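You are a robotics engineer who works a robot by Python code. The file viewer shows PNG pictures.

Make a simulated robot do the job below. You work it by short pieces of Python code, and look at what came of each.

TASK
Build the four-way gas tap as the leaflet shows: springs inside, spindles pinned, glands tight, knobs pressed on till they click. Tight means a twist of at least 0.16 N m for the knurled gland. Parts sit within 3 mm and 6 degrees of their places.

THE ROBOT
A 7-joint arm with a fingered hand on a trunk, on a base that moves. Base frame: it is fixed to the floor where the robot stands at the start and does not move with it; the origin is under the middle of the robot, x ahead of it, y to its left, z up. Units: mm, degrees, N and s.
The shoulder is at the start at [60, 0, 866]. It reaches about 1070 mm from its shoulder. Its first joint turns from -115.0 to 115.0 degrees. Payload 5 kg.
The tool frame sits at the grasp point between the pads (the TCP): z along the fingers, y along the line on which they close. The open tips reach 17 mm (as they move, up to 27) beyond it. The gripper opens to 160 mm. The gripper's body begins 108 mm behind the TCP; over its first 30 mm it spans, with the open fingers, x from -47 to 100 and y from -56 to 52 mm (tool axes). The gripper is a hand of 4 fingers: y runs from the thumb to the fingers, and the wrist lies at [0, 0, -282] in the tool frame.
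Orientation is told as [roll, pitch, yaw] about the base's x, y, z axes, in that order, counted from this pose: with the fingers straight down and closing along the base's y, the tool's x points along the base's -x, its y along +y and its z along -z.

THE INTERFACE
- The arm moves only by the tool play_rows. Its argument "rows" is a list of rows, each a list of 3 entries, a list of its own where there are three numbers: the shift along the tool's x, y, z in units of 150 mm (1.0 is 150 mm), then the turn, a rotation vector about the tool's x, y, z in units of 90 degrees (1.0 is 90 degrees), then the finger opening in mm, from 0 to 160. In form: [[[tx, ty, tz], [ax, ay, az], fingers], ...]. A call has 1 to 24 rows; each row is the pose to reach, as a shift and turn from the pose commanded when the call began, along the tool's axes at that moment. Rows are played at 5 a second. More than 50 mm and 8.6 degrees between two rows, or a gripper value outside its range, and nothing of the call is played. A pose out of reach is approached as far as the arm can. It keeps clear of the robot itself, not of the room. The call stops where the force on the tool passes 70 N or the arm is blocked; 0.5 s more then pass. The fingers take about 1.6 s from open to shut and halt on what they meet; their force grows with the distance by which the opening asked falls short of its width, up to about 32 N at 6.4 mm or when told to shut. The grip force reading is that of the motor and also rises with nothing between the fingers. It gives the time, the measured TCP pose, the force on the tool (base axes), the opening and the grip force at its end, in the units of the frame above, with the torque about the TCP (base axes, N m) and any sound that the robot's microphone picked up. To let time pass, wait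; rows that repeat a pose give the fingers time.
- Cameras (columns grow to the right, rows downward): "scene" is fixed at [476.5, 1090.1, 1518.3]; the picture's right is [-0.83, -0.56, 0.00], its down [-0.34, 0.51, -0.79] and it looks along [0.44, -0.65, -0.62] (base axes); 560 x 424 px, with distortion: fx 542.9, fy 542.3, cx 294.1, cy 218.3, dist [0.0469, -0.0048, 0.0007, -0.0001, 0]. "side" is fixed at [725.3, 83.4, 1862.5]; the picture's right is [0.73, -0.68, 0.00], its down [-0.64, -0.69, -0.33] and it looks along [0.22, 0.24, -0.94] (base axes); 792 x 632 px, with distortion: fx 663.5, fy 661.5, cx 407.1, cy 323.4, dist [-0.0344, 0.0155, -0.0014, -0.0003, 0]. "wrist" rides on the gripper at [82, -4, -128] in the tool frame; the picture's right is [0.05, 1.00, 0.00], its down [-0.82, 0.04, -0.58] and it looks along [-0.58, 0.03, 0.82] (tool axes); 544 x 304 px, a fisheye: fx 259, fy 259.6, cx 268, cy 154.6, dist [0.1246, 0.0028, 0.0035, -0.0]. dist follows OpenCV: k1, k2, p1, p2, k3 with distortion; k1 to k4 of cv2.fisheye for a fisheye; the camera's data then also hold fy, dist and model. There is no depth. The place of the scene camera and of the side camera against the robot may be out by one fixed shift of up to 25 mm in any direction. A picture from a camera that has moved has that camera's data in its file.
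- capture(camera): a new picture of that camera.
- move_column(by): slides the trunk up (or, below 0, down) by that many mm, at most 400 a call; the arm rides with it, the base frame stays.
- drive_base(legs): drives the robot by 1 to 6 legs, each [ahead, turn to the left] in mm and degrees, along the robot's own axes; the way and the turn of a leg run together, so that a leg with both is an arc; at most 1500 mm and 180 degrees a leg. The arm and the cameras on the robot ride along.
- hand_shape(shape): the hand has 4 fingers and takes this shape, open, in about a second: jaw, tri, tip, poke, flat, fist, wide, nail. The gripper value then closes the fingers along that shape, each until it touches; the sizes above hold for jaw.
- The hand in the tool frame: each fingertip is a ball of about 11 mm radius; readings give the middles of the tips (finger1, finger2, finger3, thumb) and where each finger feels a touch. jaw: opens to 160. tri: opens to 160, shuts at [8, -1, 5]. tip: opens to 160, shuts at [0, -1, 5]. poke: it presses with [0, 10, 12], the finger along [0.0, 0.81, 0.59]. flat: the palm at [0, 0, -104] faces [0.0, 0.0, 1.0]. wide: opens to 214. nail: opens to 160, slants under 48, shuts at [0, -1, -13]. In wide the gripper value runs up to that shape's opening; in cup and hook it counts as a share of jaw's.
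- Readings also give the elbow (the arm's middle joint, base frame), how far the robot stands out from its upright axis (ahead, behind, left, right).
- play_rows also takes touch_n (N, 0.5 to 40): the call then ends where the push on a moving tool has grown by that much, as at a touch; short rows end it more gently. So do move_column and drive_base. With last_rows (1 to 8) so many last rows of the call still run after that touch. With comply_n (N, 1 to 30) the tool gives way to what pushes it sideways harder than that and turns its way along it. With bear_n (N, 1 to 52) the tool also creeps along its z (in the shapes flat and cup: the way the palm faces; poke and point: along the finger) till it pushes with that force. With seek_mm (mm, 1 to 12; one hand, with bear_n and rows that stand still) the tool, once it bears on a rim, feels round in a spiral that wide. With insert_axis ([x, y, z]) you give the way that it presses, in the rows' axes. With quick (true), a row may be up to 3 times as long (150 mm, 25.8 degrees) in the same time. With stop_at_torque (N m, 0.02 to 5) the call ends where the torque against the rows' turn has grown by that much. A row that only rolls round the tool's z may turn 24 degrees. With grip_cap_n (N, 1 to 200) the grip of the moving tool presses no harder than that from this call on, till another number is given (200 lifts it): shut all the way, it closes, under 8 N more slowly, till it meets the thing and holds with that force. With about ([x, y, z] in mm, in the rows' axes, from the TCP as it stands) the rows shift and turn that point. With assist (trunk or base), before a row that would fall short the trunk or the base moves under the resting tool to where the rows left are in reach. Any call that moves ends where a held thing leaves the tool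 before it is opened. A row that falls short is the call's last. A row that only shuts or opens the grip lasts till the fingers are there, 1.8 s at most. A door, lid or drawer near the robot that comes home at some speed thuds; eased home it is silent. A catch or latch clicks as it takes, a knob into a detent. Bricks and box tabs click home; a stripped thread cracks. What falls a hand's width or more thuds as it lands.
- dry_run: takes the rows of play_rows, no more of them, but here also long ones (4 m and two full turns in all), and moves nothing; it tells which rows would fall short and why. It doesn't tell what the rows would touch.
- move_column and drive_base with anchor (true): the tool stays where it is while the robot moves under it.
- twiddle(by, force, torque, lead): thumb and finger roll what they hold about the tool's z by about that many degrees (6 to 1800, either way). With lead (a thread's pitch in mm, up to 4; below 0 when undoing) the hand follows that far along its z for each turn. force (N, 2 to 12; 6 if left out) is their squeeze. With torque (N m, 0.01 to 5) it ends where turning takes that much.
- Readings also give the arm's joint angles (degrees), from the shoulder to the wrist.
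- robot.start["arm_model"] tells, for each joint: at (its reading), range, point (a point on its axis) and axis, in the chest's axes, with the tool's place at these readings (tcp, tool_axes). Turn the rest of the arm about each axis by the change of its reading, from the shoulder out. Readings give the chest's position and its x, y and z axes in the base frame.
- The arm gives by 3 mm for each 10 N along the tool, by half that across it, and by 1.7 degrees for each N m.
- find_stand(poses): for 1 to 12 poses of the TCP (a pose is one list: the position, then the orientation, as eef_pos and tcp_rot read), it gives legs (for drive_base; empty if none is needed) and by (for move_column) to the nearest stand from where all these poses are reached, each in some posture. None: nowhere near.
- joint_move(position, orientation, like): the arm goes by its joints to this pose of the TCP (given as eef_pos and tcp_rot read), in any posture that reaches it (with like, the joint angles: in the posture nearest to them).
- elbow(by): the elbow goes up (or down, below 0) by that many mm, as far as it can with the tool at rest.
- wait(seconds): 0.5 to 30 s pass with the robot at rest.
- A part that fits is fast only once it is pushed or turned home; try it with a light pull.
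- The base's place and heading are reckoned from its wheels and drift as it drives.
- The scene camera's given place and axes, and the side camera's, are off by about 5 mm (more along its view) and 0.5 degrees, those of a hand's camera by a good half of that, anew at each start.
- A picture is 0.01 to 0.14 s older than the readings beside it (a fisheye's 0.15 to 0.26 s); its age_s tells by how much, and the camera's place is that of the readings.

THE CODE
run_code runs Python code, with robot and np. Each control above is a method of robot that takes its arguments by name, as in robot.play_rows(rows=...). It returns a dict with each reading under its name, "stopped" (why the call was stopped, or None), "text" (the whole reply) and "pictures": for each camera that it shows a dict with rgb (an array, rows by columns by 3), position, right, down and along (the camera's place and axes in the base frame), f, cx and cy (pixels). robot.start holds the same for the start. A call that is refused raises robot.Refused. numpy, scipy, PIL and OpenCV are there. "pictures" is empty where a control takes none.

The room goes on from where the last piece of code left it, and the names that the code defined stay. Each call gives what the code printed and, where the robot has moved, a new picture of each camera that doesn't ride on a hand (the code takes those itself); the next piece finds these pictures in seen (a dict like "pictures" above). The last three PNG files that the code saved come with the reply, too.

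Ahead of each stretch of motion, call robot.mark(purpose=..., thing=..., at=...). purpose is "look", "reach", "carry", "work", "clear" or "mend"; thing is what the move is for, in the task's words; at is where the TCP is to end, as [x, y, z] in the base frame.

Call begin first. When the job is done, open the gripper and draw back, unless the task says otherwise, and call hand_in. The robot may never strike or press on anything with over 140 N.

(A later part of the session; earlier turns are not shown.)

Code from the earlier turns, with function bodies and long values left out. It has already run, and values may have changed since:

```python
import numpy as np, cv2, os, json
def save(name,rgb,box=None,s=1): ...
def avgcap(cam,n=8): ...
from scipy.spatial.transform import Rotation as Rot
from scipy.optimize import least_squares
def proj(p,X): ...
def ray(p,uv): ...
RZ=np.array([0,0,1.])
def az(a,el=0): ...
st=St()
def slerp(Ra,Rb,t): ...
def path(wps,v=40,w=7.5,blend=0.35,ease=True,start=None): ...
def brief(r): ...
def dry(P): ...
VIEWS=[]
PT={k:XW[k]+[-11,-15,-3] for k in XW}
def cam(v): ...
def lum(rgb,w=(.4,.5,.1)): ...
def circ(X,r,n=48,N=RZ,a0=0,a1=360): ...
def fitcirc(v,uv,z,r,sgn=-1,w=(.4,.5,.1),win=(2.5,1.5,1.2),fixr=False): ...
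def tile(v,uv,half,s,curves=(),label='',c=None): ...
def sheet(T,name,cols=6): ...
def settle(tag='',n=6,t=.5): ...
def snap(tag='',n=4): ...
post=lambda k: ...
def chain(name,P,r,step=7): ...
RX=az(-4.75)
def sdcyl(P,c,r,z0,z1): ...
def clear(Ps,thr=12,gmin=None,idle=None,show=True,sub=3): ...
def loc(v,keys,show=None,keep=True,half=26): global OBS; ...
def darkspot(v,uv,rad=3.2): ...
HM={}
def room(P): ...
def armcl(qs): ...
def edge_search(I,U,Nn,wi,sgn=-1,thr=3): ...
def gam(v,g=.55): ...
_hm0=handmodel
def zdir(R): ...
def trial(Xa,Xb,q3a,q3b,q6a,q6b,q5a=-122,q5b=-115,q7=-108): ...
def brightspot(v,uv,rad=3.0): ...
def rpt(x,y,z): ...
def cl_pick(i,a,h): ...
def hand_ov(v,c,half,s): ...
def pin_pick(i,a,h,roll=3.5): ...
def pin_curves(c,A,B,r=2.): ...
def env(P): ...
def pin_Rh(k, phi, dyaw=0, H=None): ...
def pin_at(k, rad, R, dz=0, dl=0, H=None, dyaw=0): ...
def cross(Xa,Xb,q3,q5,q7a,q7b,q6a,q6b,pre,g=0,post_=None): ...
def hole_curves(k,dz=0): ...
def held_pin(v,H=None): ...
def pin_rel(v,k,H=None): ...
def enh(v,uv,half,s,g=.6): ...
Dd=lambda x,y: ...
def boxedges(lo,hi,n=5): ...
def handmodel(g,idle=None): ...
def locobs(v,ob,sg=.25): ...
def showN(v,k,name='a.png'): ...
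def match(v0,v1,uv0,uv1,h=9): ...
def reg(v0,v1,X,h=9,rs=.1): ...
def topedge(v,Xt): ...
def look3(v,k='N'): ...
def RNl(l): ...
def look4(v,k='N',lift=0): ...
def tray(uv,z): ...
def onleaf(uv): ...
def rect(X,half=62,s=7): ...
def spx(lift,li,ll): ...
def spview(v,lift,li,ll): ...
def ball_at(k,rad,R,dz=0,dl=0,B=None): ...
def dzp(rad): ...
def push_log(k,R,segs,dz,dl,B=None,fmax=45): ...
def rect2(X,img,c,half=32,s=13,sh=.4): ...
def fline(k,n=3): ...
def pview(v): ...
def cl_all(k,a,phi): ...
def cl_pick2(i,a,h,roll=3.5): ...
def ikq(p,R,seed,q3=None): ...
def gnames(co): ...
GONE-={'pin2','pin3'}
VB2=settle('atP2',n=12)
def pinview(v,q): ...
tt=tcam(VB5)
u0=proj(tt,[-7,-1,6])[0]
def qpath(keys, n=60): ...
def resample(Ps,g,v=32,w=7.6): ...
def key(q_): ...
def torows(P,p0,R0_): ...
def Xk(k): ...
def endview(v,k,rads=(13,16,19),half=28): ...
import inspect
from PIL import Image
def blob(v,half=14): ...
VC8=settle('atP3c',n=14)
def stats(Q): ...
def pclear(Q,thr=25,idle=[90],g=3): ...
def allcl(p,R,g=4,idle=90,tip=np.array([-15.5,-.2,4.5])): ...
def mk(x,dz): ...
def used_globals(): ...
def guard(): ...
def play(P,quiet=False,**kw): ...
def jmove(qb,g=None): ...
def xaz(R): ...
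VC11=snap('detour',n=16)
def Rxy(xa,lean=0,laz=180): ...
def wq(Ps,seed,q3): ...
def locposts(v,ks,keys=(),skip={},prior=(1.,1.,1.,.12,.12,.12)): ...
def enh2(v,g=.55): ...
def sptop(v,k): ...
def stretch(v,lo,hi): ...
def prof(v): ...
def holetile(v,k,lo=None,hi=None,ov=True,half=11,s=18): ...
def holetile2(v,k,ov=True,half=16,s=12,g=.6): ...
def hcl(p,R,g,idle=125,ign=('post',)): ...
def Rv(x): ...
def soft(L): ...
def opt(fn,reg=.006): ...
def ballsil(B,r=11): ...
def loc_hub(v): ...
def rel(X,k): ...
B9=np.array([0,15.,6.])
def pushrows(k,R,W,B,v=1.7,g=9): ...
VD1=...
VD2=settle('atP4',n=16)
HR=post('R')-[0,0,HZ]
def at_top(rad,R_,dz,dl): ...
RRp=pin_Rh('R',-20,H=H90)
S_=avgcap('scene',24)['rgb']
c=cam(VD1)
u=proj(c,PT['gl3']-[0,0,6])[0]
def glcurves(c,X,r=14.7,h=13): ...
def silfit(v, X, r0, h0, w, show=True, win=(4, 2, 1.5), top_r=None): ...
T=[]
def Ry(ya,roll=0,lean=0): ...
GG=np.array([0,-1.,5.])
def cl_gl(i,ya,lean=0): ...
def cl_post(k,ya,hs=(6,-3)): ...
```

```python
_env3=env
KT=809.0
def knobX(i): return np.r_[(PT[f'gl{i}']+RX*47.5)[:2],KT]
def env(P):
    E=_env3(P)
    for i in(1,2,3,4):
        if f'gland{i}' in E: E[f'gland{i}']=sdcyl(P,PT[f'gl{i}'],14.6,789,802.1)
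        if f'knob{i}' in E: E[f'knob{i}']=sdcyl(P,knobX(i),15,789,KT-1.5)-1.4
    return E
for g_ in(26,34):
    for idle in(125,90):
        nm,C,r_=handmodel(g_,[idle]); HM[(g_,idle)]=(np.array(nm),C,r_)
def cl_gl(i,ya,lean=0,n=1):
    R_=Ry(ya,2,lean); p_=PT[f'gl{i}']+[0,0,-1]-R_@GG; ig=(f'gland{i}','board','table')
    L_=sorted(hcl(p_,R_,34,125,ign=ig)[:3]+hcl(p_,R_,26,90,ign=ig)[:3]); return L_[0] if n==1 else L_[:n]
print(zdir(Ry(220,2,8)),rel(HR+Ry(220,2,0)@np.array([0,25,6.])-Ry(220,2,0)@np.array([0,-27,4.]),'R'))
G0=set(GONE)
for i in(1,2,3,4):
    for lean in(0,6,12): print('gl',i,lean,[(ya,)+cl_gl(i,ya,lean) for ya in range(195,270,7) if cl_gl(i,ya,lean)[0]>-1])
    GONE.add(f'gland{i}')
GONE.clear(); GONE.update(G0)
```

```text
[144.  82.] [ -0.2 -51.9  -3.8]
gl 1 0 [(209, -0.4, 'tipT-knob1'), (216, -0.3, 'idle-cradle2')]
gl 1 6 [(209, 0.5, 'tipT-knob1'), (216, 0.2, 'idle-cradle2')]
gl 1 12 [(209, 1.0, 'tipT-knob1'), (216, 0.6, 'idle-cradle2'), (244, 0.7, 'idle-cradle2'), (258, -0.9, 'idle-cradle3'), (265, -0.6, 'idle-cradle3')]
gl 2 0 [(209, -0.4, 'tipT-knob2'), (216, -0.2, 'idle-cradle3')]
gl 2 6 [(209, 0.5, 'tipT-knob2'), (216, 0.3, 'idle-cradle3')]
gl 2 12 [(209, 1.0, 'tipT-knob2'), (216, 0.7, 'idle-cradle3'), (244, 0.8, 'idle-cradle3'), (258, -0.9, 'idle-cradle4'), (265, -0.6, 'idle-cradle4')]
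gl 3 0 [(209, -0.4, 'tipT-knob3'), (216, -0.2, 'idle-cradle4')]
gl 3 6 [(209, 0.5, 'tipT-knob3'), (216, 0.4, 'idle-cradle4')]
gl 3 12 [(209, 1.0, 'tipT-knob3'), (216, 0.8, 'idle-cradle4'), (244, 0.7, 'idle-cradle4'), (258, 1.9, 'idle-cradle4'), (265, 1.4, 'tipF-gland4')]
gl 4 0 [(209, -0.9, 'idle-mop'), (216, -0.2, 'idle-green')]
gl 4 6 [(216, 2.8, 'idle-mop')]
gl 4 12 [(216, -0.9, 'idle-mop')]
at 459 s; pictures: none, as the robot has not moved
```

```python
def cl_gl(i,ya,lean=0,n=1,roll=-2.2):
    R_=Ry(ya,roll,lean); p_=PT[f'gl{i}']+[0,0,-1.2]-R_@GG; ig=(f'gland{i}','board','table')
    L_=sorted(hcl(p_,R_,34,125,ign=ig)[:3]+hcl(p_,R_,26,90,ign=ig)[:3]); return L_[0] if n==1 else L_[:n]
for i in(1,2,3,4):
    res=[]
    for lean in(-4,0,4,8,12):
        for ya in list(range(84,150,3))+list(range(204,272,3)):
            c_=cl_gl(i,ya,lean); res.append((c_[0],ya,lean,c_[1]))
    print('gl',i,'A',sorted([x for x in res if x[1]>200],reverse=True)[:5]); print('     B',sorted([x for x in res if x[1]<200],reverse=True)[:5])
    GONE.add(f'gland{i}')
GONE.clear(); GONE.update(G0)
```

```text
gl 1 A [(4.2, 261, 12, 'idle-cradle2'), (4.0, 264, 12, 'tipF-gland2'), (3.9, 267, 12, 'tipF-gland2'), (3.1, 216, 12, 'idle-cradle2'), (2.5, 213, 12, 'tipT-knob1')]
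     B [(9.3, 123, -4, 'idle-postR'), (8.1, 126, -4, 'tipT-knob1'), (8.0, 126, 0, 'tipT-knob1'), (7.5, 126, 4, 'tipT-knob1'), (6.6, 129, -4, 'tipT-knob1')]
gl 2 A [(4.2, 261, 12, 'idle-cradle3'), (4.0, 264, 12, 'tipF-gland3'), (3.9, 267, 12, 'tipF-gland3'), (3.1, 216, 12, 'idle-cradle3'), (2.5, 213, 12, 'tipT-knob2')]
     B [(4.6, 93, 4, 'idle-cradle1'), (4.4, 90, 4, 'tipT-gland3'), (4.3, 90, 0, 'tipT-gland3'), (4.2, 90, -4, 'tipT-gland3'), (4.1, 87, 4, 'tipT-gland3')]
gl 3 A [(4.3, 261, 12, 'idle-cradle4'), (4.0, 264, 12, 'tipF-gland4'), (3.9, 267, 12, 'tipF-gland4'), (3.2, 216, 12, 'idle-cradle4'), (2.5, 213, 12, 'tipT-knob3')]
     B [(4.5, 93, 4, 'idle-cradle2'), (4.4, 90, 4, 'tipT-gland4'), (4.3, 90, 0, 'tipT-gland4'), (4.2, 90, -4, 'tipT-gland4'), (4.1, 87, 4, 'tipT-gland4')]
gl 4 A [(5.1, 219, 4, 'cam-wall'), (4.3, 219, 8, 'idle-mop'), (3.6, 216, 4, 'tipT-knob4'), (3.0, 222, 12, 'idle-mop'), (2.1, 222, 8, 'idle-mop')]
     B [(7.6, 87, -4, 'idle-cradle3'), (6.8, 87, 0, 'idle-knob3'), (5.9, 90, 0, 'idle-cradle3'), (5.7, 90, -4, 'idle-cradle3'), (5.1, 90, 4, 'box-wall')]
at 459 s; pictures: none, as the robot has not moved
```

```python
RG=Ry(126,-2.2,0); pG=PT['gl1']+[0,0,-1.2]-RG@GG
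p1=ball_at('R',25,RRp,.3,0,B9); p2=ball_at('R',40,RRp,8,-3,B9)
W=[(np.array([1062,225,885.]),slerp(RRp,RG,.3),24),(np.array([1056,180,858.]),slerp(RRp,RG,.8),35),(pG+[0,0,20],RG,35)]
P=[(p1,RRp,9)]+path([(p2,RRp,9)]+W,v=24,w=8,blend=.4,start=(p1,RRp,9))
o=clear(P[1:],thr=20,gmin=3,idle=[125]); d=dry(P); print(len(P),d[:30]); QQ=wq(P,np.array(st.r['joint angles'],float),-20); print(np.round(QQ[::3]).astype(int),armcl(QQ))
```

```text
clear: tipF-postR 0.4@0, idle-postN 8.8@11, fing-postR 9.5@0, idle-postR 11.5@14, thumb-wall 11.6@8, tipT-knob1 11.9@14, tipT-gland1 12.1@14, tipF-gland1 12.8@14, tipT-postR 14.4@0, idle-nozR 15.3@14, tipF-nozR 15.6@0, tipF-cradle1 18.8@14, idle-nozN 19.7@12, tipT-board 20.0@14
16 every row is in reach
fingerti
[[  -1   39  -20  103 -118  -46  -85]
 [   1   39  -20  101 -124  -46  -70]
 [   2   40  -20   99 -132  -45  -42]
 [   3   43  -20   95 -139  -48  -13]
 [   4   47  -20   89 -142  -54   15]
 [   5   52  -20   85 -142  -57   32]] {'wall': 55.3}
at 459 s; pictures: scene, side
```

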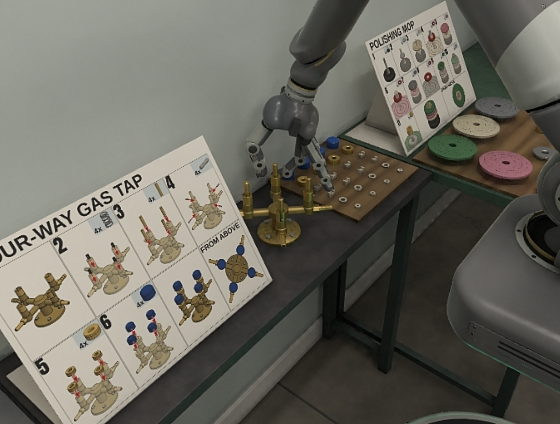

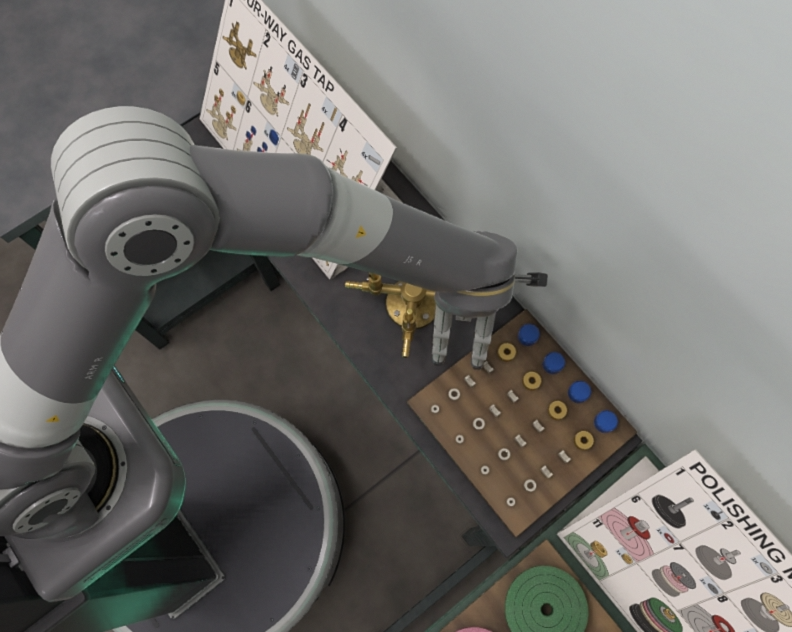

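```python
robot.mark(purpose='clear',thing='pin 4',at=[float(x) for x in p2])
r=play([(p1,RRp,9),((p1+p2)/2+[0,0,-2],RRp,9),(p2,RRp,9)],quiet=True)
VD18=snap('homeR',n=16); pp,RR=loc(VD18,['gl1','hub'],None,keep=False); sheet(endview(VD18,'R',(12.8,16)),'t.png',2)
robot.mark(purpose='reach',thing='gland 1',at=[float(x) for x in pG])
W=[(np.array([1062,218,885.]),slerp(RRp,RG,.3),24),(np.array([1056,174,858.]),slerp(RRp,RG,.8),35),(pG+[0,0,20],RG,35)]
P=path(W,v=24,w=8,blend=.4); o=clear(P,thr=14,gmin=3,idle=[125])
if o[0][1][0]>7:
    r=play(P)
    VG1=settle('hovG1',n=16); brief(st.r); save('w.png',gam(VG1,.8)['rgb'],s=2.5)
```

```text
loc homeR dv [-0.23  1.81 -0.84  0.02 -0.01  0.02] true-cmd [-1.43  2.18 -1.52] [0.01 0.03 0.1 ] res [-0.06  0.03  0.05 -0.01] [('gl1', np.float64(14.43), 48), ('hub', np.float64(14.26), 35)]
ball [37.42  1.85  8.35]
clear: thumb-wall 11.0@7, idle-postR 11.5@13, tipT-knob1 11.9@13, tipT-gland1 12.1@13, tipF-gland1 12.8@13, idle-postN 13.3@10
err [-1.   -0.21 -1.12] 0.33
clock: 462.7 | eef_pos: [1053.8, 172.7, 824.8] | tcp_rot: [2.1, 0.3, 36.1] | force: [-0.5, -0.3, -1.4] | moment: [0.03, 0.04, 0.01] | grip_width: 32.7 | finger_force: 0.1 | fingertips: [[30.3, 124.4, -15.0], [0.1, 28.6, 6.6], [-30.5, 125.7, -15.5], [-0.4, -29.9, 4.6]] | joint angles: [-9.0, 58.7, -41.6, 85.0, -117.5, -65.5, 21.3] | joints allow a turn about the tool's z of: [150.0, -210.0]
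clock: 463.2 | eef_pos: [1053.6, 172.7, 825.1] | tcp_rot: [2.0, 0.1, 36.1] | force: [-0.8, -0.1, -0.7] | mean force: [-0.15, 0.11, 0.02] | moment: [0.02, 0.01, 0.0] | grip_width: 32.7 | finger_force: 0.1 | fingertips: [[30.3, 124.4, -15.0], [0.1, 28.6, 6.6], [-30.5, 125.7, -15.5], [-0.4, -29.9, 4.6]] | joint angles: [-9.0, 58.6, -41.6, 85.1, -117.5, -65.4, 21.1]
at 463 s; pictures: scene, side, t.png, w.png
```

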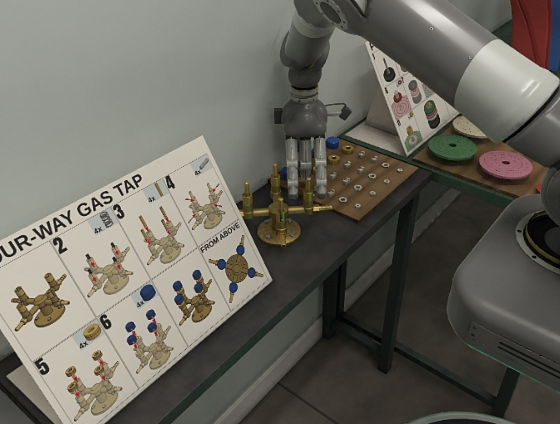

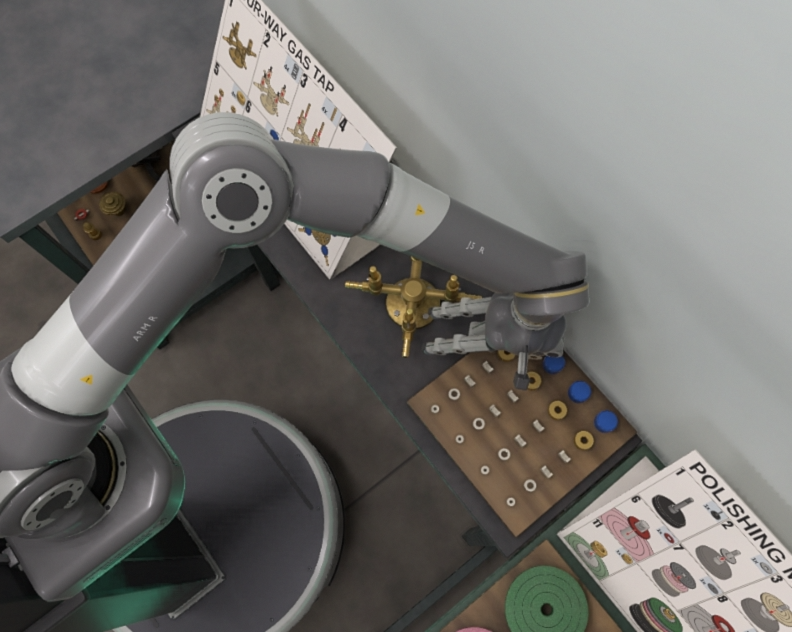

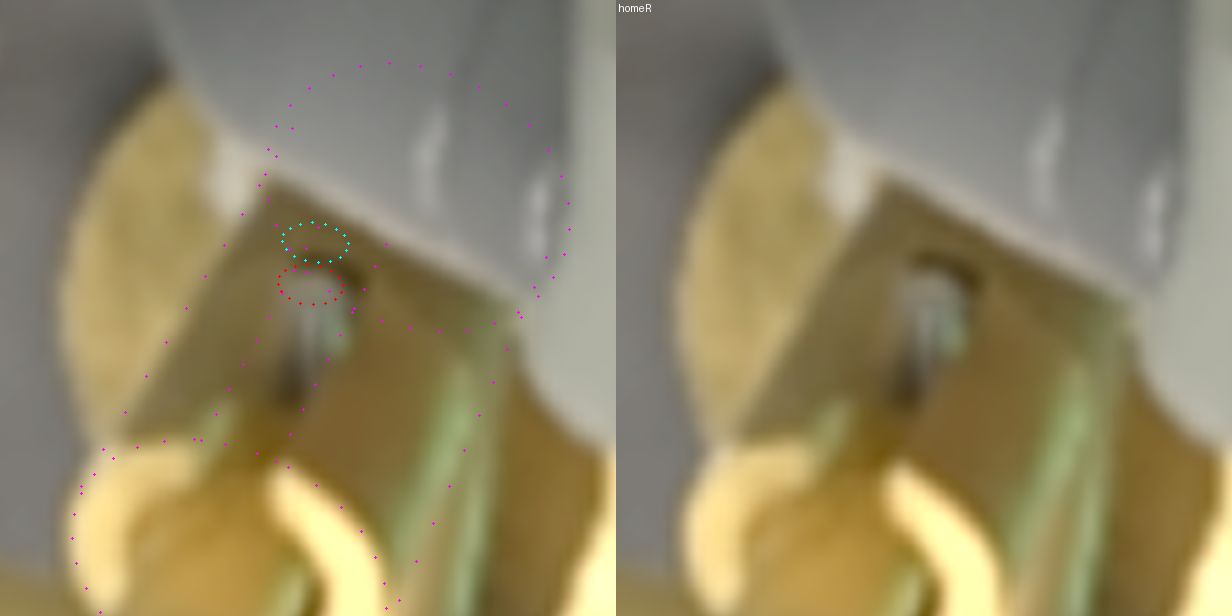

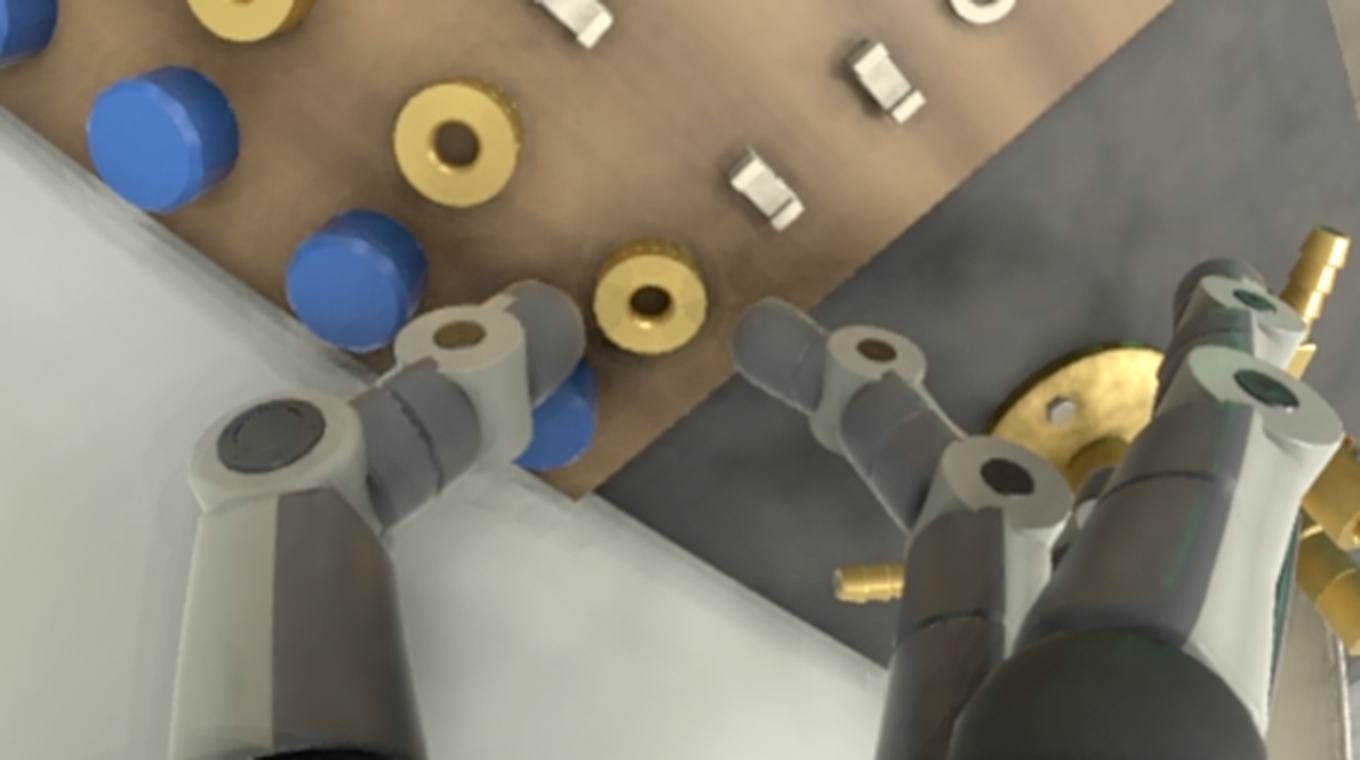

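```python
pp,RR=loc(VG1,['gl1','gl2'],'l.png',keep=False); print('gland in tool',RR.T@(PT['gl1']-pp))
off=pp-st.p; st.p=st.p+off*np.array([1,1,.5])
P=path([(pG+[0,0,3],RG,35)],v=7,ease=False)+[(pG+[0,0,z],RG,35) for z in(1.5,.3,-.7,-1.5)]
r=play(P,touch_n=2.5)
VG2=settle('atG1',n=16); brief(st.r)
pp,RR=loc(VG2,['gl1','gl2'],None,keep=False); print('gland top in tool',RR.T@(PT['gl1']-pp),'balls z',[round((pp+RR@np.array(st.r['fingertips'][i]))[2],1) for i in(1,3)])
c=cam(VG2); sheet([tile(gam(VG2,.8),proj(c,PT['gl1']-[0,0,4])[0],56,6,glcurves(c,PT['gl1'],14.3,12.5))],'t.png',1)
```

```text
loc hovG1 dv [ 0.17  0.29 -0.07 -0.01 -0.    0.03] true-cmd [-0.86  0.21 -0.31] [-0.24 -0.05  0.19] res [ 0.03 -0.06 -0.02  0.06] [('gl1', np.float64(14.46), 48), ('gl2', np.float64(14.38), 47)]
gland in tool [-0.61 -2.3  23.45]
[resync] [ 0.8  -0.21  5.48]
clock: 464.7 | eef_pos: [1055.6, 172.7, 809.9] | tcp_rot: [2.0, 0.1, 36.1] | force: [0.2, -0.6, 2.0] | moment: [-0.04, -0.02, -0.02] | grip_width: 33.4 | finger_force: 0.0 | fingertips: [[30.3, 124.4, -15.0], [0.1, 28.6, 6.6], [-30.5, 125.7, -15.5], [-0.5, -29.9, 5.1]] | touch: [-, -, -, [-1.9, -33.2, 19.0]] | joint angles: [-8.5, 60.3, -41.0, 84.4, -116.9, -64.3, 20.4] | joints allow a turn about the tool's z of: [150.0, -210.0] | stopped in row 5: the force on the tool changed by as much as was asked; the commanded pose now lies on the row's line, as far along as the tool got
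clock: 465.2 | eef_pos: [1056.4, 172.3, 810.7] | tcp_rot: [2.0, 0.1, 36.1] | force: [0.1, 0.6, 0.6] | mean force: [-0.22, -0.23, 0.62] | moment: [-0.03, -0.01, 0.0] | grip_width: 33.7 | finger_force: 0.0 | fingertips: [[30.3, 124.4, -15.0], [0.1, 28.6, 6.6], [-30.5, 125.7, -15.5], [-0.5, -29.9, 5.1]] | touch: [-, -, -, [-2.8, -34.2, 18.9]] | joint angles: [-8.6, 60.2, -41.1, 84.6, -116.9, -64.2, 20.3]
loc atG1 dv [-0.38 -0.23 -0.75 -0.02  0.    0.04] true-cmd [ 0.11 -0.29  0.26] [-0.01 -0.02  0.09] res [ 0.05 -0.14 -0.04  0.09] [('gl1', np.float64(14.46), 48), ('gl2', np.float64(14.38), 48)]
gland top in tool [ 0.43 -0.15  8.07] balls z [np.float64(804.5), np.float64(804.0)]
at 465 s; pictures: scene, side, l.png, t.png
```

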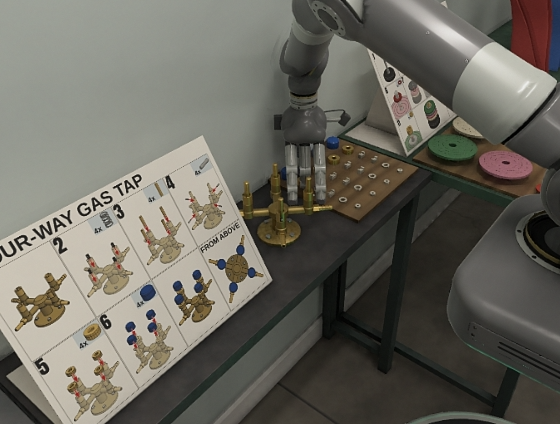

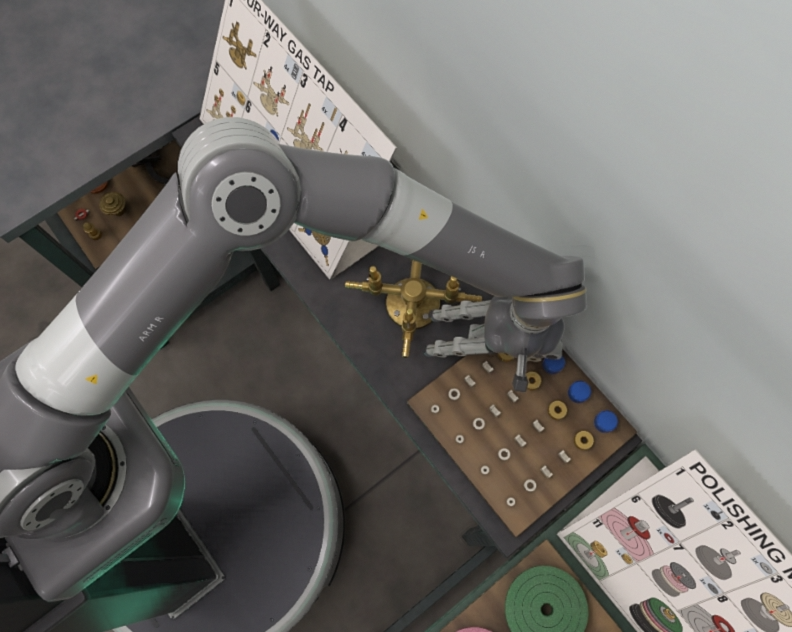

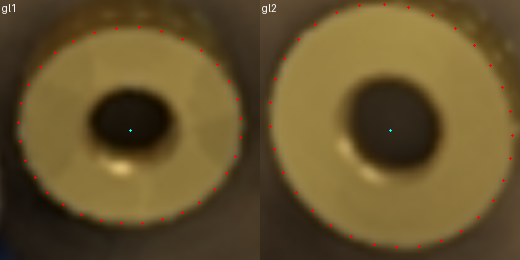

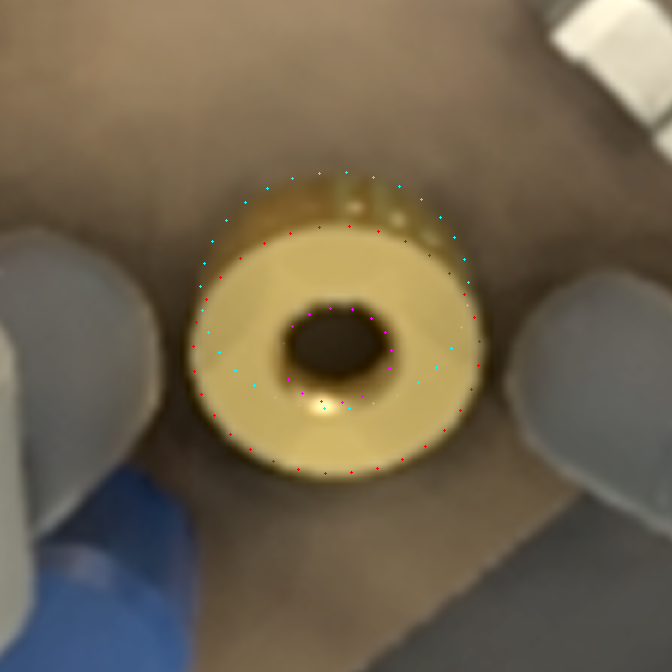

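```python
def glfit(v,z0=8.,show=False):
    # gland top face in the tool frame: centre and tilt from its outline, radius known
    c=tt; X=np.array([0.4,-.5,z0]); I=lum(v['rgb'],(.6,.6,-.9)); x=np.r_[X,0,0]
    def pts(x,r,n=48):
        a=np.array([x[3],x[4],1.]); a/=np.linalg.norm(a); e1=np.cross([0,1,0],a); e1/=np.linalg.norm(e1); e2=np.cross(a,e1); t=np.linspace(0,2*np.pi,n,endpoint=False)
        return x[:3]+r*(np.outer(np.cos(t),e1)+np.outer(np.sin(t),e2))
    t=np.linspace(0,2*np.pi,48,endpoint=False); m=np.abs(np.sin(t))<.86
    for wi in(4,2,1.5):
        U=proj(c,pts(x,14.42)); Nn=U-proj(c,x[:3])[0]; Nn/=np.linalg.norm(Nn,axis=1)[:,None]
        s_,ok,g_=edge_search(lum(v['rgb'],(.5,.5,0)),U,Nn,wi,-1); ok&=m; E=U+s_[:,None]*Nn
        so=least_squares(lambda x: np.r_[((proj(c,pts(x,14.42))-E)*Nn).sum(1)[ok],(x[:3]-X)*[.1,.02,.1],x[3]*3,(x[4]+.035)*5],x,loss='cauchy',f_scale=.3); x=so.x
    u=proj(c,x[:3])[0]
    return x,u,tile(gam(v,.8),u0,44,6,[pts(x,14.42)[ok],x[None,:3]],v['tag'],c=tt)
st.R=RG; st.p=st.p+[0,0,-.3]
r=play([(st.p,RG,0),(st.p,RG,0)],grip_cap_n=6)
VG3=snap('gripG1',n=12); print(st.r.get('touch'))
robot.mark(purpose='carry',thing='gland 1',at=[float(x) for x in post('N')+[0,0,14]])
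r=play([(st.p+[0,0,2],RG,0),(st.p+[0,0,4.5],RG,0)],quiet=True)
VG4=snap('liftG1a',n=12); print(st.r.get('touch'),st.r['fingertips'],st.r['grip_width'],st.r['finger_force'],st.r['force'])
VG5=settle('liftG1b',n=12,t=1.5); print(st.r.get('touch'),st.r['fingertips'],st.r['grip_width'],st.r['finger_force'],st.r['mean force'])
T=[]
for v in (VG2,VG3,VG4,VG5):
    x,u,t=glfit(v); print(v['tag'],np.round(x,2),np.round(u,2)); T.append(t)
sheet(T,'t.png',2)
```

```text
err [ 0.7 -0.4  1.2] 0.25
clock: 466.7 | eef_pos: [1056.3, 172.3, 810.8] | tcp_rot: [2.0, 0.1, 36.1] | force: [1.1, -0.1, 0.5] | mean force: [0.11, -0.2, 0.72] | moment: [-0.01, -0.01, -0.03] | grip_width: 23.9 | finger_force: 6.1 | fingertips: [[30.0, 109.1, -1.9], [0.3, 21.6, 6.2], [-29.7, 108.0, -2.8], [-1.2, -24.6, 3.9]] | touch: [-, [0.1, 14.4, 9.3], -, [-1.6, -15.0, 8.2]] | joint angles: [-8.6, 60.2, -41.0, 84.5, -116.9, -64.3, 20.4] | joints allow a turn about the tool's z of: [150.0, -210.0]
[None, [0.1, 14.4, 9.3], None, [-1.6, -15.0, 8.2]]
[None, [-0.8, 14.7, 15.0], None, [-1.2, -12.1, 6.5]] [[29.7, 96.7, 4.1], [-0.9, 17.9, 5.6], [-30.2, 97.0, 3.1], [0.6, -22.4, 2.5]] 21.4 6.1 [-0.3, 1.1, 4.5]
[None, [-0.4, 15.2, 16.2], None, [0.3, -12.4, 7.4]] [[29.5, 94.7, 3.6], [-0.9, 17.9, 5.6], [-30.1, 94.1, 4.0], [0.6, -22.4, 2.5]] 20.4 6.2 [-0.31, 0.65, 3.92]
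atG1 [ 0.65 -0.16  7.49  0.01 -0.04] [262.53 133.15]
gripG1 [ 0.43 -0.85  8.09 -0.   -0.04] [261.4  132.91]
liftG1a [ 0.82  0.95  9.86  0.01 -0.23] [264.48 130.99]
liftG1b [ 0.67  2.17 10.35  0.01 -0.33] [266.48 130.88]
at 469 s; pictures: scene, side, t.png
```

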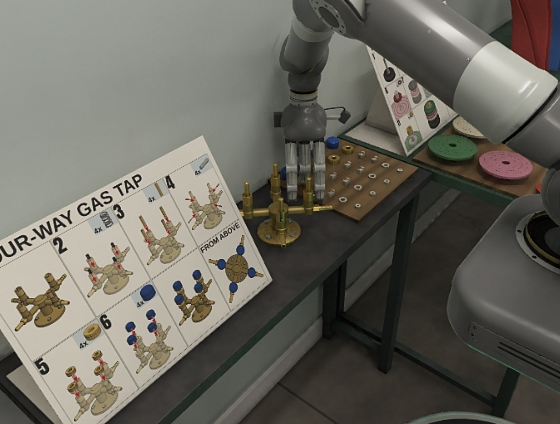

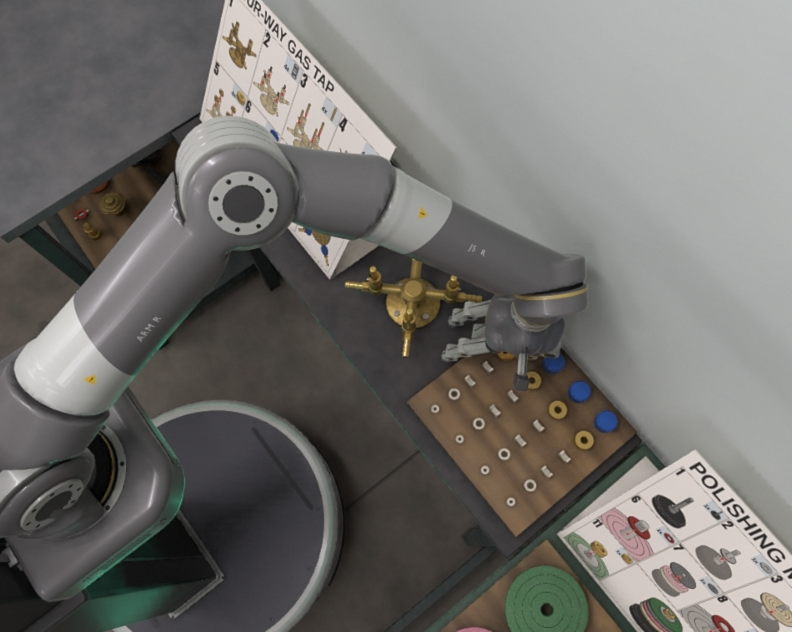

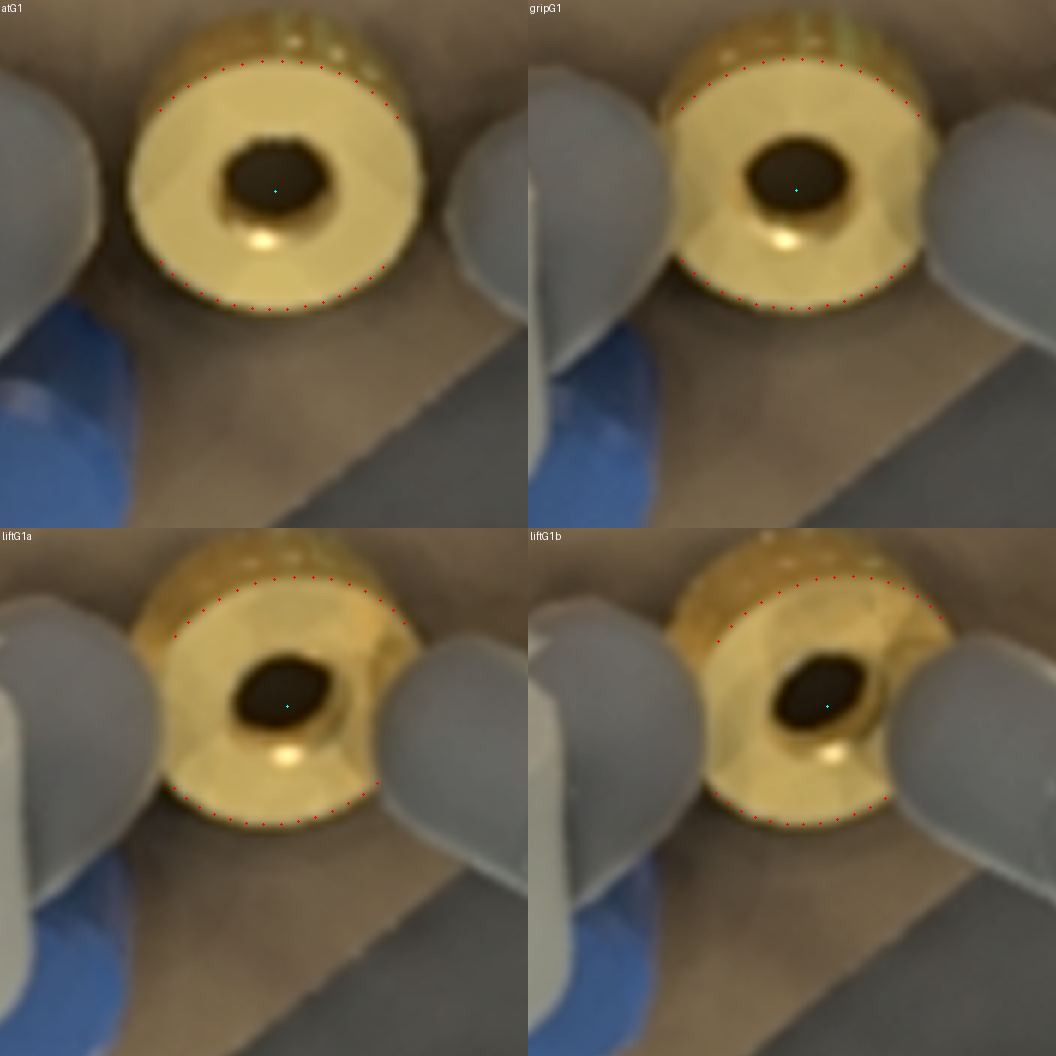

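```python
robot.mark(purpose='mend',thing='gland 1, tipped in a shallow pinch',at=[float(x) for x in st.p-[0,0,2]])
p_=st.p.copy()
r=play([(p_-[0,0,1],RG,22),(p_-[0,0,2],RG,25),(p_-[0,0,2.5],RG,28),(p_-[0,0,2.5],RG,35),(p_-[0,0,2.5],RG,35)])
VG6=settle('relG1',n=16); pp,RR=loc(VG6,['gl2'],None,keep=False)
X,r_,e,n_,uv=fitcirc(VG6,proj(cam(VG6),PT['gl1'])[0],802.1,14.3,w=(.6,.6,-.2),win=(6,3,1.5)); print('gland now',X,X-PT['gl1'],r_,n_)
sheet([tile(gam(VG6,.8),u0,44,6,[circ(X,r_,32)]),tile(gam(VIEWS[69],.8),u0+[0,10],132,2,[],'nail14',c=tt),tile(gam(VIEWS[69],.8),u0+[0,-10],44,6,[],c=tt)],'t.png',3)
for i in (69,70,71,72,73,74,75,76): print(VIEWS[i]['tag'],VIEWS[i]['r'])
```

```text
err [0.3 0.4 0.8] 0.3
clock: 471.0 | eef_pos: [1055.9, 173.1, 812.4] | tcp_rot: [2.0, 0.1, 36.2] | force: [-1.5, -0.1, -0.7] | mean force: [0.13, 0.15, 0.14] | moment: [0.0, 0.01, 0.02] | grip_width: 35.0 | finger_force: 0.1 | fingertips: [[29.8, 125.3, -15.1], [-0.1, 28.1, 5.9], [-30.2, 125.2, -15.1], [0.4, -31.4, 3.7]] | joint angles: [-8.7, 60.0, -41.2, 84.6, -117.0, -64.5, 20.5] | joints allow a turn about the tool's z of: [150.0, -210.0]
loc relG1 dv [-0.44  0.1  -0.17  0.    0.   -0.01] true-cmd [-0.2   0.53  1.47] [-0.19 -0.03  0.18] res [ 0.01 -0.01] [('gl2', np.float64(14.4), 48)]
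gland now [1055.72  172.26  802.1 ] [0.44 0.   0.01] 14.50013896370482 48
nail14 {'stopped': None, 'clock': 229.2, 'eef_pos': [960.3, 155.6, 908.1], 'tcp_rot': [-11.0, 49.0, 106.4], 'force': [0.1, -0.6, 0.6], 'moment': [0.0, -0.02, 0.01], 'grip_width': 13.9, 'finger_force': 0.0, 'fingertips': [[29.7, 125.1, -15.0], [0.1, 17.8, -12.3], [-30.1, 121.0, -10.6], [1.0, -20.3, -13.8]], 'joint angles': [-22.4, 34.4, -30.0, 133.6, -129.4, 32.0, -94.5]}
overFlat {'stopped': None, 'clock': 234.1, 'eef_pos': [928.7, 161.8, 800.0], 'tcp_rot': [-0.1, -0.1, 79.9], 'force': [-0.3, -0.1, -0.3], 'moment': [-0.01, -0.02, 0.0], 'grip_width': 14.0, 'finger_force': 0.1, 'fingertips': [[30.0, 123.9, -15.1], [0.1, 17.8, -12.3], [-30.9, 124.8, -15.0], [1.0, -20.3, -13.8]], 'joint angles': [-4.9, 47.6, -35.6, 110.1, -123.3, -43.4, -42.7]}
nailGrip {'stopped': None, 'clock': 237.8, 'eef_pos': [927.9, 161.9, 788.5], 'tcp_rot': [-0.1, -0.1, 79.9], 'force': [0.1, -1.1, 3.3], 'moment': [0.0, 0.01, 0.01], 'grip_width': 0.0, 'finger_force': 5.5, 'fingertips': [[30.0, 105.5, -0.6], [0.0, 6.9, -11.9], [-29.5, 105.7, -1.3], [0.7, -12.7, -14.1]], 'joint angles': [-4.1, 48.9, -34.7, 109.7, -122.5, -42.3, -44.0]}
nailLift {'stopped': None, 'clock': 239.4, 'eef_pos': [927.8, 161.2, 811.4], 'tcp_rot': [-0.1, -0.1, 79.9], 'force': [-0.6, -0.6, -0.1], 'moment': [-0.01, 0.01, 0.0], 'grip_width': 0.0, 'finger_force': 5.4, 'fingertips': [[29.5, 99.3, 1.8], [0.0, 6.9, -11.9], [-29.9, 99.6, 2.3], [0.7, -12.7, -14.1]], 'joint angles': [-5.6, 46.4, -36.7, 110.3, -124.0, -44.7, -41.7]}
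flat2 {'stopped': None, 'clock': 242.5, 'eef_pos': [927.9, 161.3, 786.8], 'tcp_rot': [-0.1, -0.1, 79.9], 'force': [-0.2, 0.7, 0.5], 'moment': [0.04, -0.01, -0.05], 'grip_width': 12.4, 'finger_force': 0.1, 'fingertips': [[30.1, 123.4, -15.5], [-0.1, 15.9, -12.9], [-30.2, 125.1, -15.5], [0.4, -18.7, -13.5]], 'joint angles': [-4.2, 48.9, -34.8, 109.7, -122.4, -42.5, -44.0]}
flat3 {'stopped': None, 'clock': 243.4, 'eef_pos': [928.3, 160.4, 789.8], 'tcp_rot': [-0.1, -0.1, 79.9], 'force': [-0.6, -0.7, 0.4], 'moment': [0.01, 0.02, 0.02], 'grip_width': 12.4, 'finger_force': 0.1, 'fingertips': [[30.1, 123.4, -15.5], [-0.1, 15.9, -12.9], [-30.2, 125.1, -15.5], [0.4, -18.7, -13.5]], 'joint angles': [-4.1, 48.9, -34.9, 109.6, -122.4, -42.6, -44.0]}
flat4 {'stopped': None, 'clock': 244.5, 'eef_pos': [929.9, 160.8, 787.6], 'tcp_rot': [-0.2, -0.1, 79.9], 'force': [1.2, 0.4, 5.1], 'moment': [0.02, -0.04, -0.01], 'grip_width': 12.4, 'finger_force': 0.1, 'fingertips': [[30.1, 123.4, -15.5], [-0.1, 15.9, -12.9], [-30.2, 125.1, -15.5], [0.4, -18.7, -13.5]], 'joint angles': [-4.1, 49.0, -34.8, 109.5, -122.3, -42.4, -44.1]}
nailLift2 {'stopped': None, 'clock': 248.4, 'eef_pos': [927.5, 159.2, 799.7], 'tcp_rot': [0.2, 0.1, 79.9], 'force': [0.1, 0.2, -0.5], 'moment': [-0.01, 0.03, 0.05], 'grip_width': 0.3, 'finger_force': 4.7, 'fingertips': [[29.4, 99.2, 2.6], [0.1, 7.5, -12.7], [-30.2, 101.4, 2.6], [0.1, -11.7, -14.3]], 'joint angles': [-5.4, 47.9, -36.3, 109.8, -123.4, -43.9, -42.3]}
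at 471 s; pictures: scene, side, t.png
```

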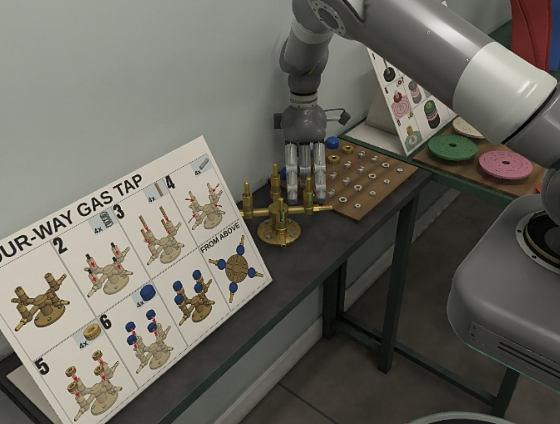

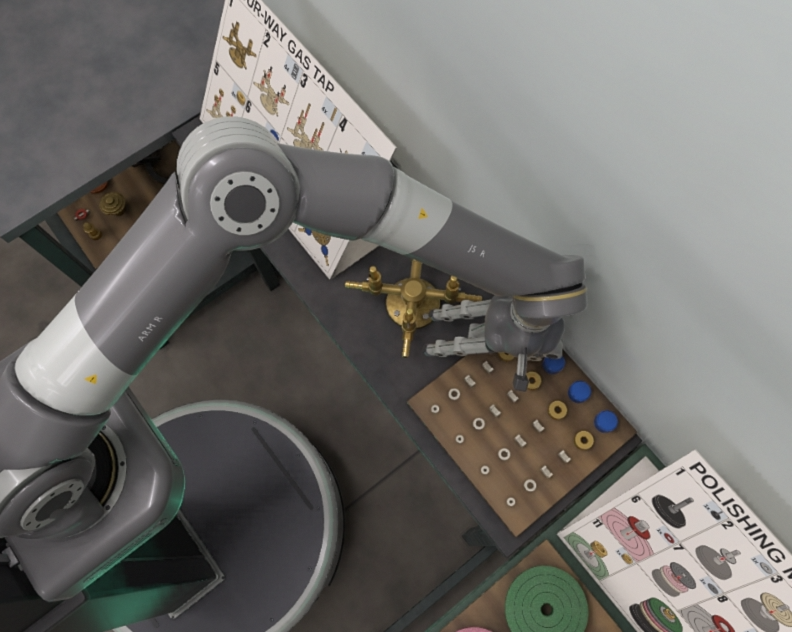

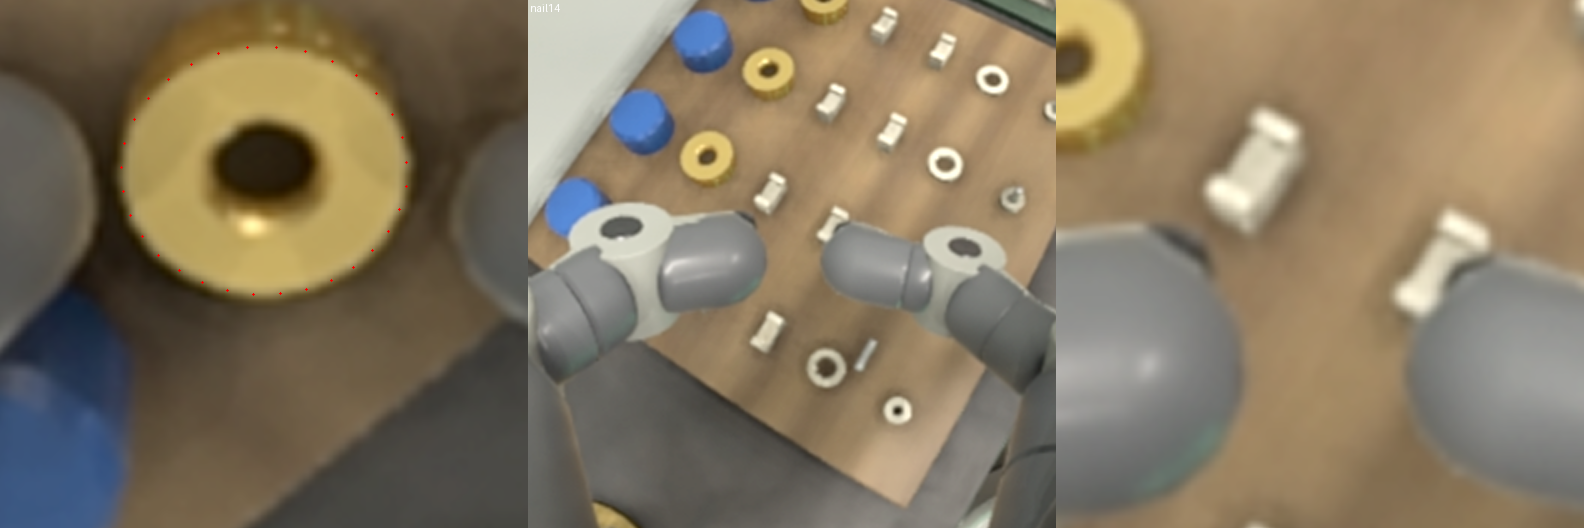

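```python
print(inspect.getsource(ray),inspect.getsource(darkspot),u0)
def onx(uv,x):
    d=ray(tt,np.array(uv,float)); d=np.ravel(d); o_=tt['position']; return o_+d*(x-o_[0])/d[0]
obsT=[(VG1,(183.2,134),(-30.2,4.4)),(VD1,(194,134.8),(-20.9,3.8)),(VIEWS[69],(u0[0]-132+46.5,u0[1]-122+114),(-20.3,-13.8))]
obsF=[(VG1,(350.4,140),(28.4,6.2)),(VD1,(325.2,138.4),(15.,5.4)),(VIEWS[69],(u0[0]-132+217.5,u0[1]-122+123.5),(17.8,-12.3))]
for nm_,ob in(('T',obsT),('F',obsF)):
    for w_ in(9,11,13,15,17):
        out=[]
        for v,uv,b in ob:
            J=onx(darkspot(v,np.array(uv),6.),w_); out.append((np.round(J[1:],1).tolist(),round(float(np.hypot(J[1]-b[0],J[2]-b[1])),1),round(float(np.degrees(np.arctan2(b[1]-J[2],abs(J[1]-b[0])))))))
        print(nm_,w_,out)
```

```text
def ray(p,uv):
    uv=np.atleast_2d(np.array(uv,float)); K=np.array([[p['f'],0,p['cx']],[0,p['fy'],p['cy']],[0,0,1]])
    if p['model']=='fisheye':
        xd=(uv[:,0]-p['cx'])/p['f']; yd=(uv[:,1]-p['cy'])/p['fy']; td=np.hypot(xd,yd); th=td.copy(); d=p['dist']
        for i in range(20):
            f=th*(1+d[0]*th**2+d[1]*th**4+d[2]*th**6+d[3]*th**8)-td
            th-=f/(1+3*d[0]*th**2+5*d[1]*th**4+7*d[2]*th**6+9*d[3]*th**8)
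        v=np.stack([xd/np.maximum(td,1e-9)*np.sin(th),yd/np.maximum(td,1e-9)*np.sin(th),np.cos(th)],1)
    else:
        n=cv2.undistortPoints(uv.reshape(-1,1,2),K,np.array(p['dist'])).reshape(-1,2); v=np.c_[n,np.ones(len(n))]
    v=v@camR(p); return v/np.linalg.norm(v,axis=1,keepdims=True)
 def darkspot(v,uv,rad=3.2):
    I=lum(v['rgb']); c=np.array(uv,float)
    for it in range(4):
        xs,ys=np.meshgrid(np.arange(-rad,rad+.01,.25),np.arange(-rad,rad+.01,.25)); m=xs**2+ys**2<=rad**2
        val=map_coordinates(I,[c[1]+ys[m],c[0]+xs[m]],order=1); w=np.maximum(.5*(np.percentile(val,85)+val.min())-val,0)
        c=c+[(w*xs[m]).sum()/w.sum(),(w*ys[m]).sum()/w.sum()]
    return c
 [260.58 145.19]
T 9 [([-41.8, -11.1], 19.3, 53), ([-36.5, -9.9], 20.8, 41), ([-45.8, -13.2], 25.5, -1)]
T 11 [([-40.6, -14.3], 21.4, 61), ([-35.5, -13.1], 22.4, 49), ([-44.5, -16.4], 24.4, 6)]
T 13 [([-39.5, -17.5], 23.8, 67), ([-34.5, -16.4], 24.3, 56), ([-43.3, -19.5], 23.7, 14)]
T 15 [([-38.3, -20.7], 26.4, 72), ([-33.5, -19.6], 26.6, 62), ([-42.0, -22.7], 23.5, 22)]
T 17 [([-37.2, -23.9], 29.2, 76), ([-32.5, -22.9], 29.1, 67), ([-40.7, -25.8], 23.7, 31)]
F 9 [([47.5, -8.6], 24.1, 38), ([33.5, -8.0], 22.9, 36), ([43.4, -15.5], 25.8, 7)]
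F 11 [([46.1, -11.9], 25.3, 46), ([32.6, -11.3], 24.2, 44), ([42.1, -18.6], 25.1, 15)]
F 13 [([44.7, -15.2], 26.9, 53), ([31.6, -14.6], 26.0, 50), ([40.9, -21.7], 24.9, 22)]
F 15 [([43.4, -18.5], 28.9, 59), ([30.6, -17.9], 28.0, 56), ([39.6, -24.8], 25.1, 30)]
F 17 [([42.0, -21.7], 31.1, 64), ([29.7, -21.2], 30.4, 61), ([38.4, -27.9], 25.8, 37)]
at 471 s; pictures: none, as the robot has not moved
```

```python
def disc(nm_,y,z,r_,w_):
    t=np.linspace(0,2*np.pi,20,endpoint=False); return [(nm_,np.array([x,y+(r_-1)*np.cos(a),z+(r_-1)*np.sin(a)]),1.) for x in np.linspace(-w_+1,w_-1,5) for a in t]
def nailmodel(g,idle=125):
    nm,C,r_=_hm0(g,[idle]); nm=np.array(nm); keep=~np.isin(nm,['tipF','fing','tipT','thumb']); h=g/2-7; S=[]
    S+=chain('tipF',[[0,17.8+h,-12.3],[0,41.9+h,-19]],[10.5,10])+disc('jointF',41.9+h,-19,10.7,11.3)+chain('fing',[[0,46+h,-29],[0,58+h/3,-56],[0,42,-100]],[10.5,15,13])
    S+=chain('tipT',[[0,-20.3-h,-13.8],[0,-43.4-h,-19.2]],[11.5,11.5])+disc('jointT',-43.4-h,-19.2,13,12.7)+chain('thumb',[[0,-50-h,-30],[0,-68-h/3,-54],[0,-42,-100]],[12.5,17,15])
    return np.r_[nm[keep],[s[0] for s in S]],np.r_[C[keep],[s[1] for s in S]],np.r_[r_[keep],[s[2] for s in S]]
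NM={g_:nailmodel(g_) for g_ in(9,24,33,36,40)}
def ncl(p,R,g,ign=(),n=3,skip=()):
    nm,C,r_=NM[g]; E=env(p+C@R.T); out=[]
    for k,d in E.items():
        if k.startswith(ign) and ign: continue
        d=d-r_
        if k in('board',): d=np.where(np.isin(nm,['tipF','tipT']),99,d)
        out.append((round(float(d.min()),1),f'{nm[d.argmin()]}-{k}'))
    return sorted(out)[:n]
GN=np.array([0,-1.25,-13.05])
def nail_pick(X,ya,lean=0,roll=1.3): R_=Ry(ya,roll,lean); return np.r_[X[:2],801.2]-R_@GN,R_
p_,R_=nail_pick(PT['gl1'],126); print([round((p_+R_@np.array(b))[2],1) for b in([0,27.3,-12.3],[0,-29.8,-13.8],[30,125,-15])])
```

```text
[np.float64(799.8), np.float64(802.6), np.float64(800.3)]
at 471 s; pictures: none, as the robot has not moved
```

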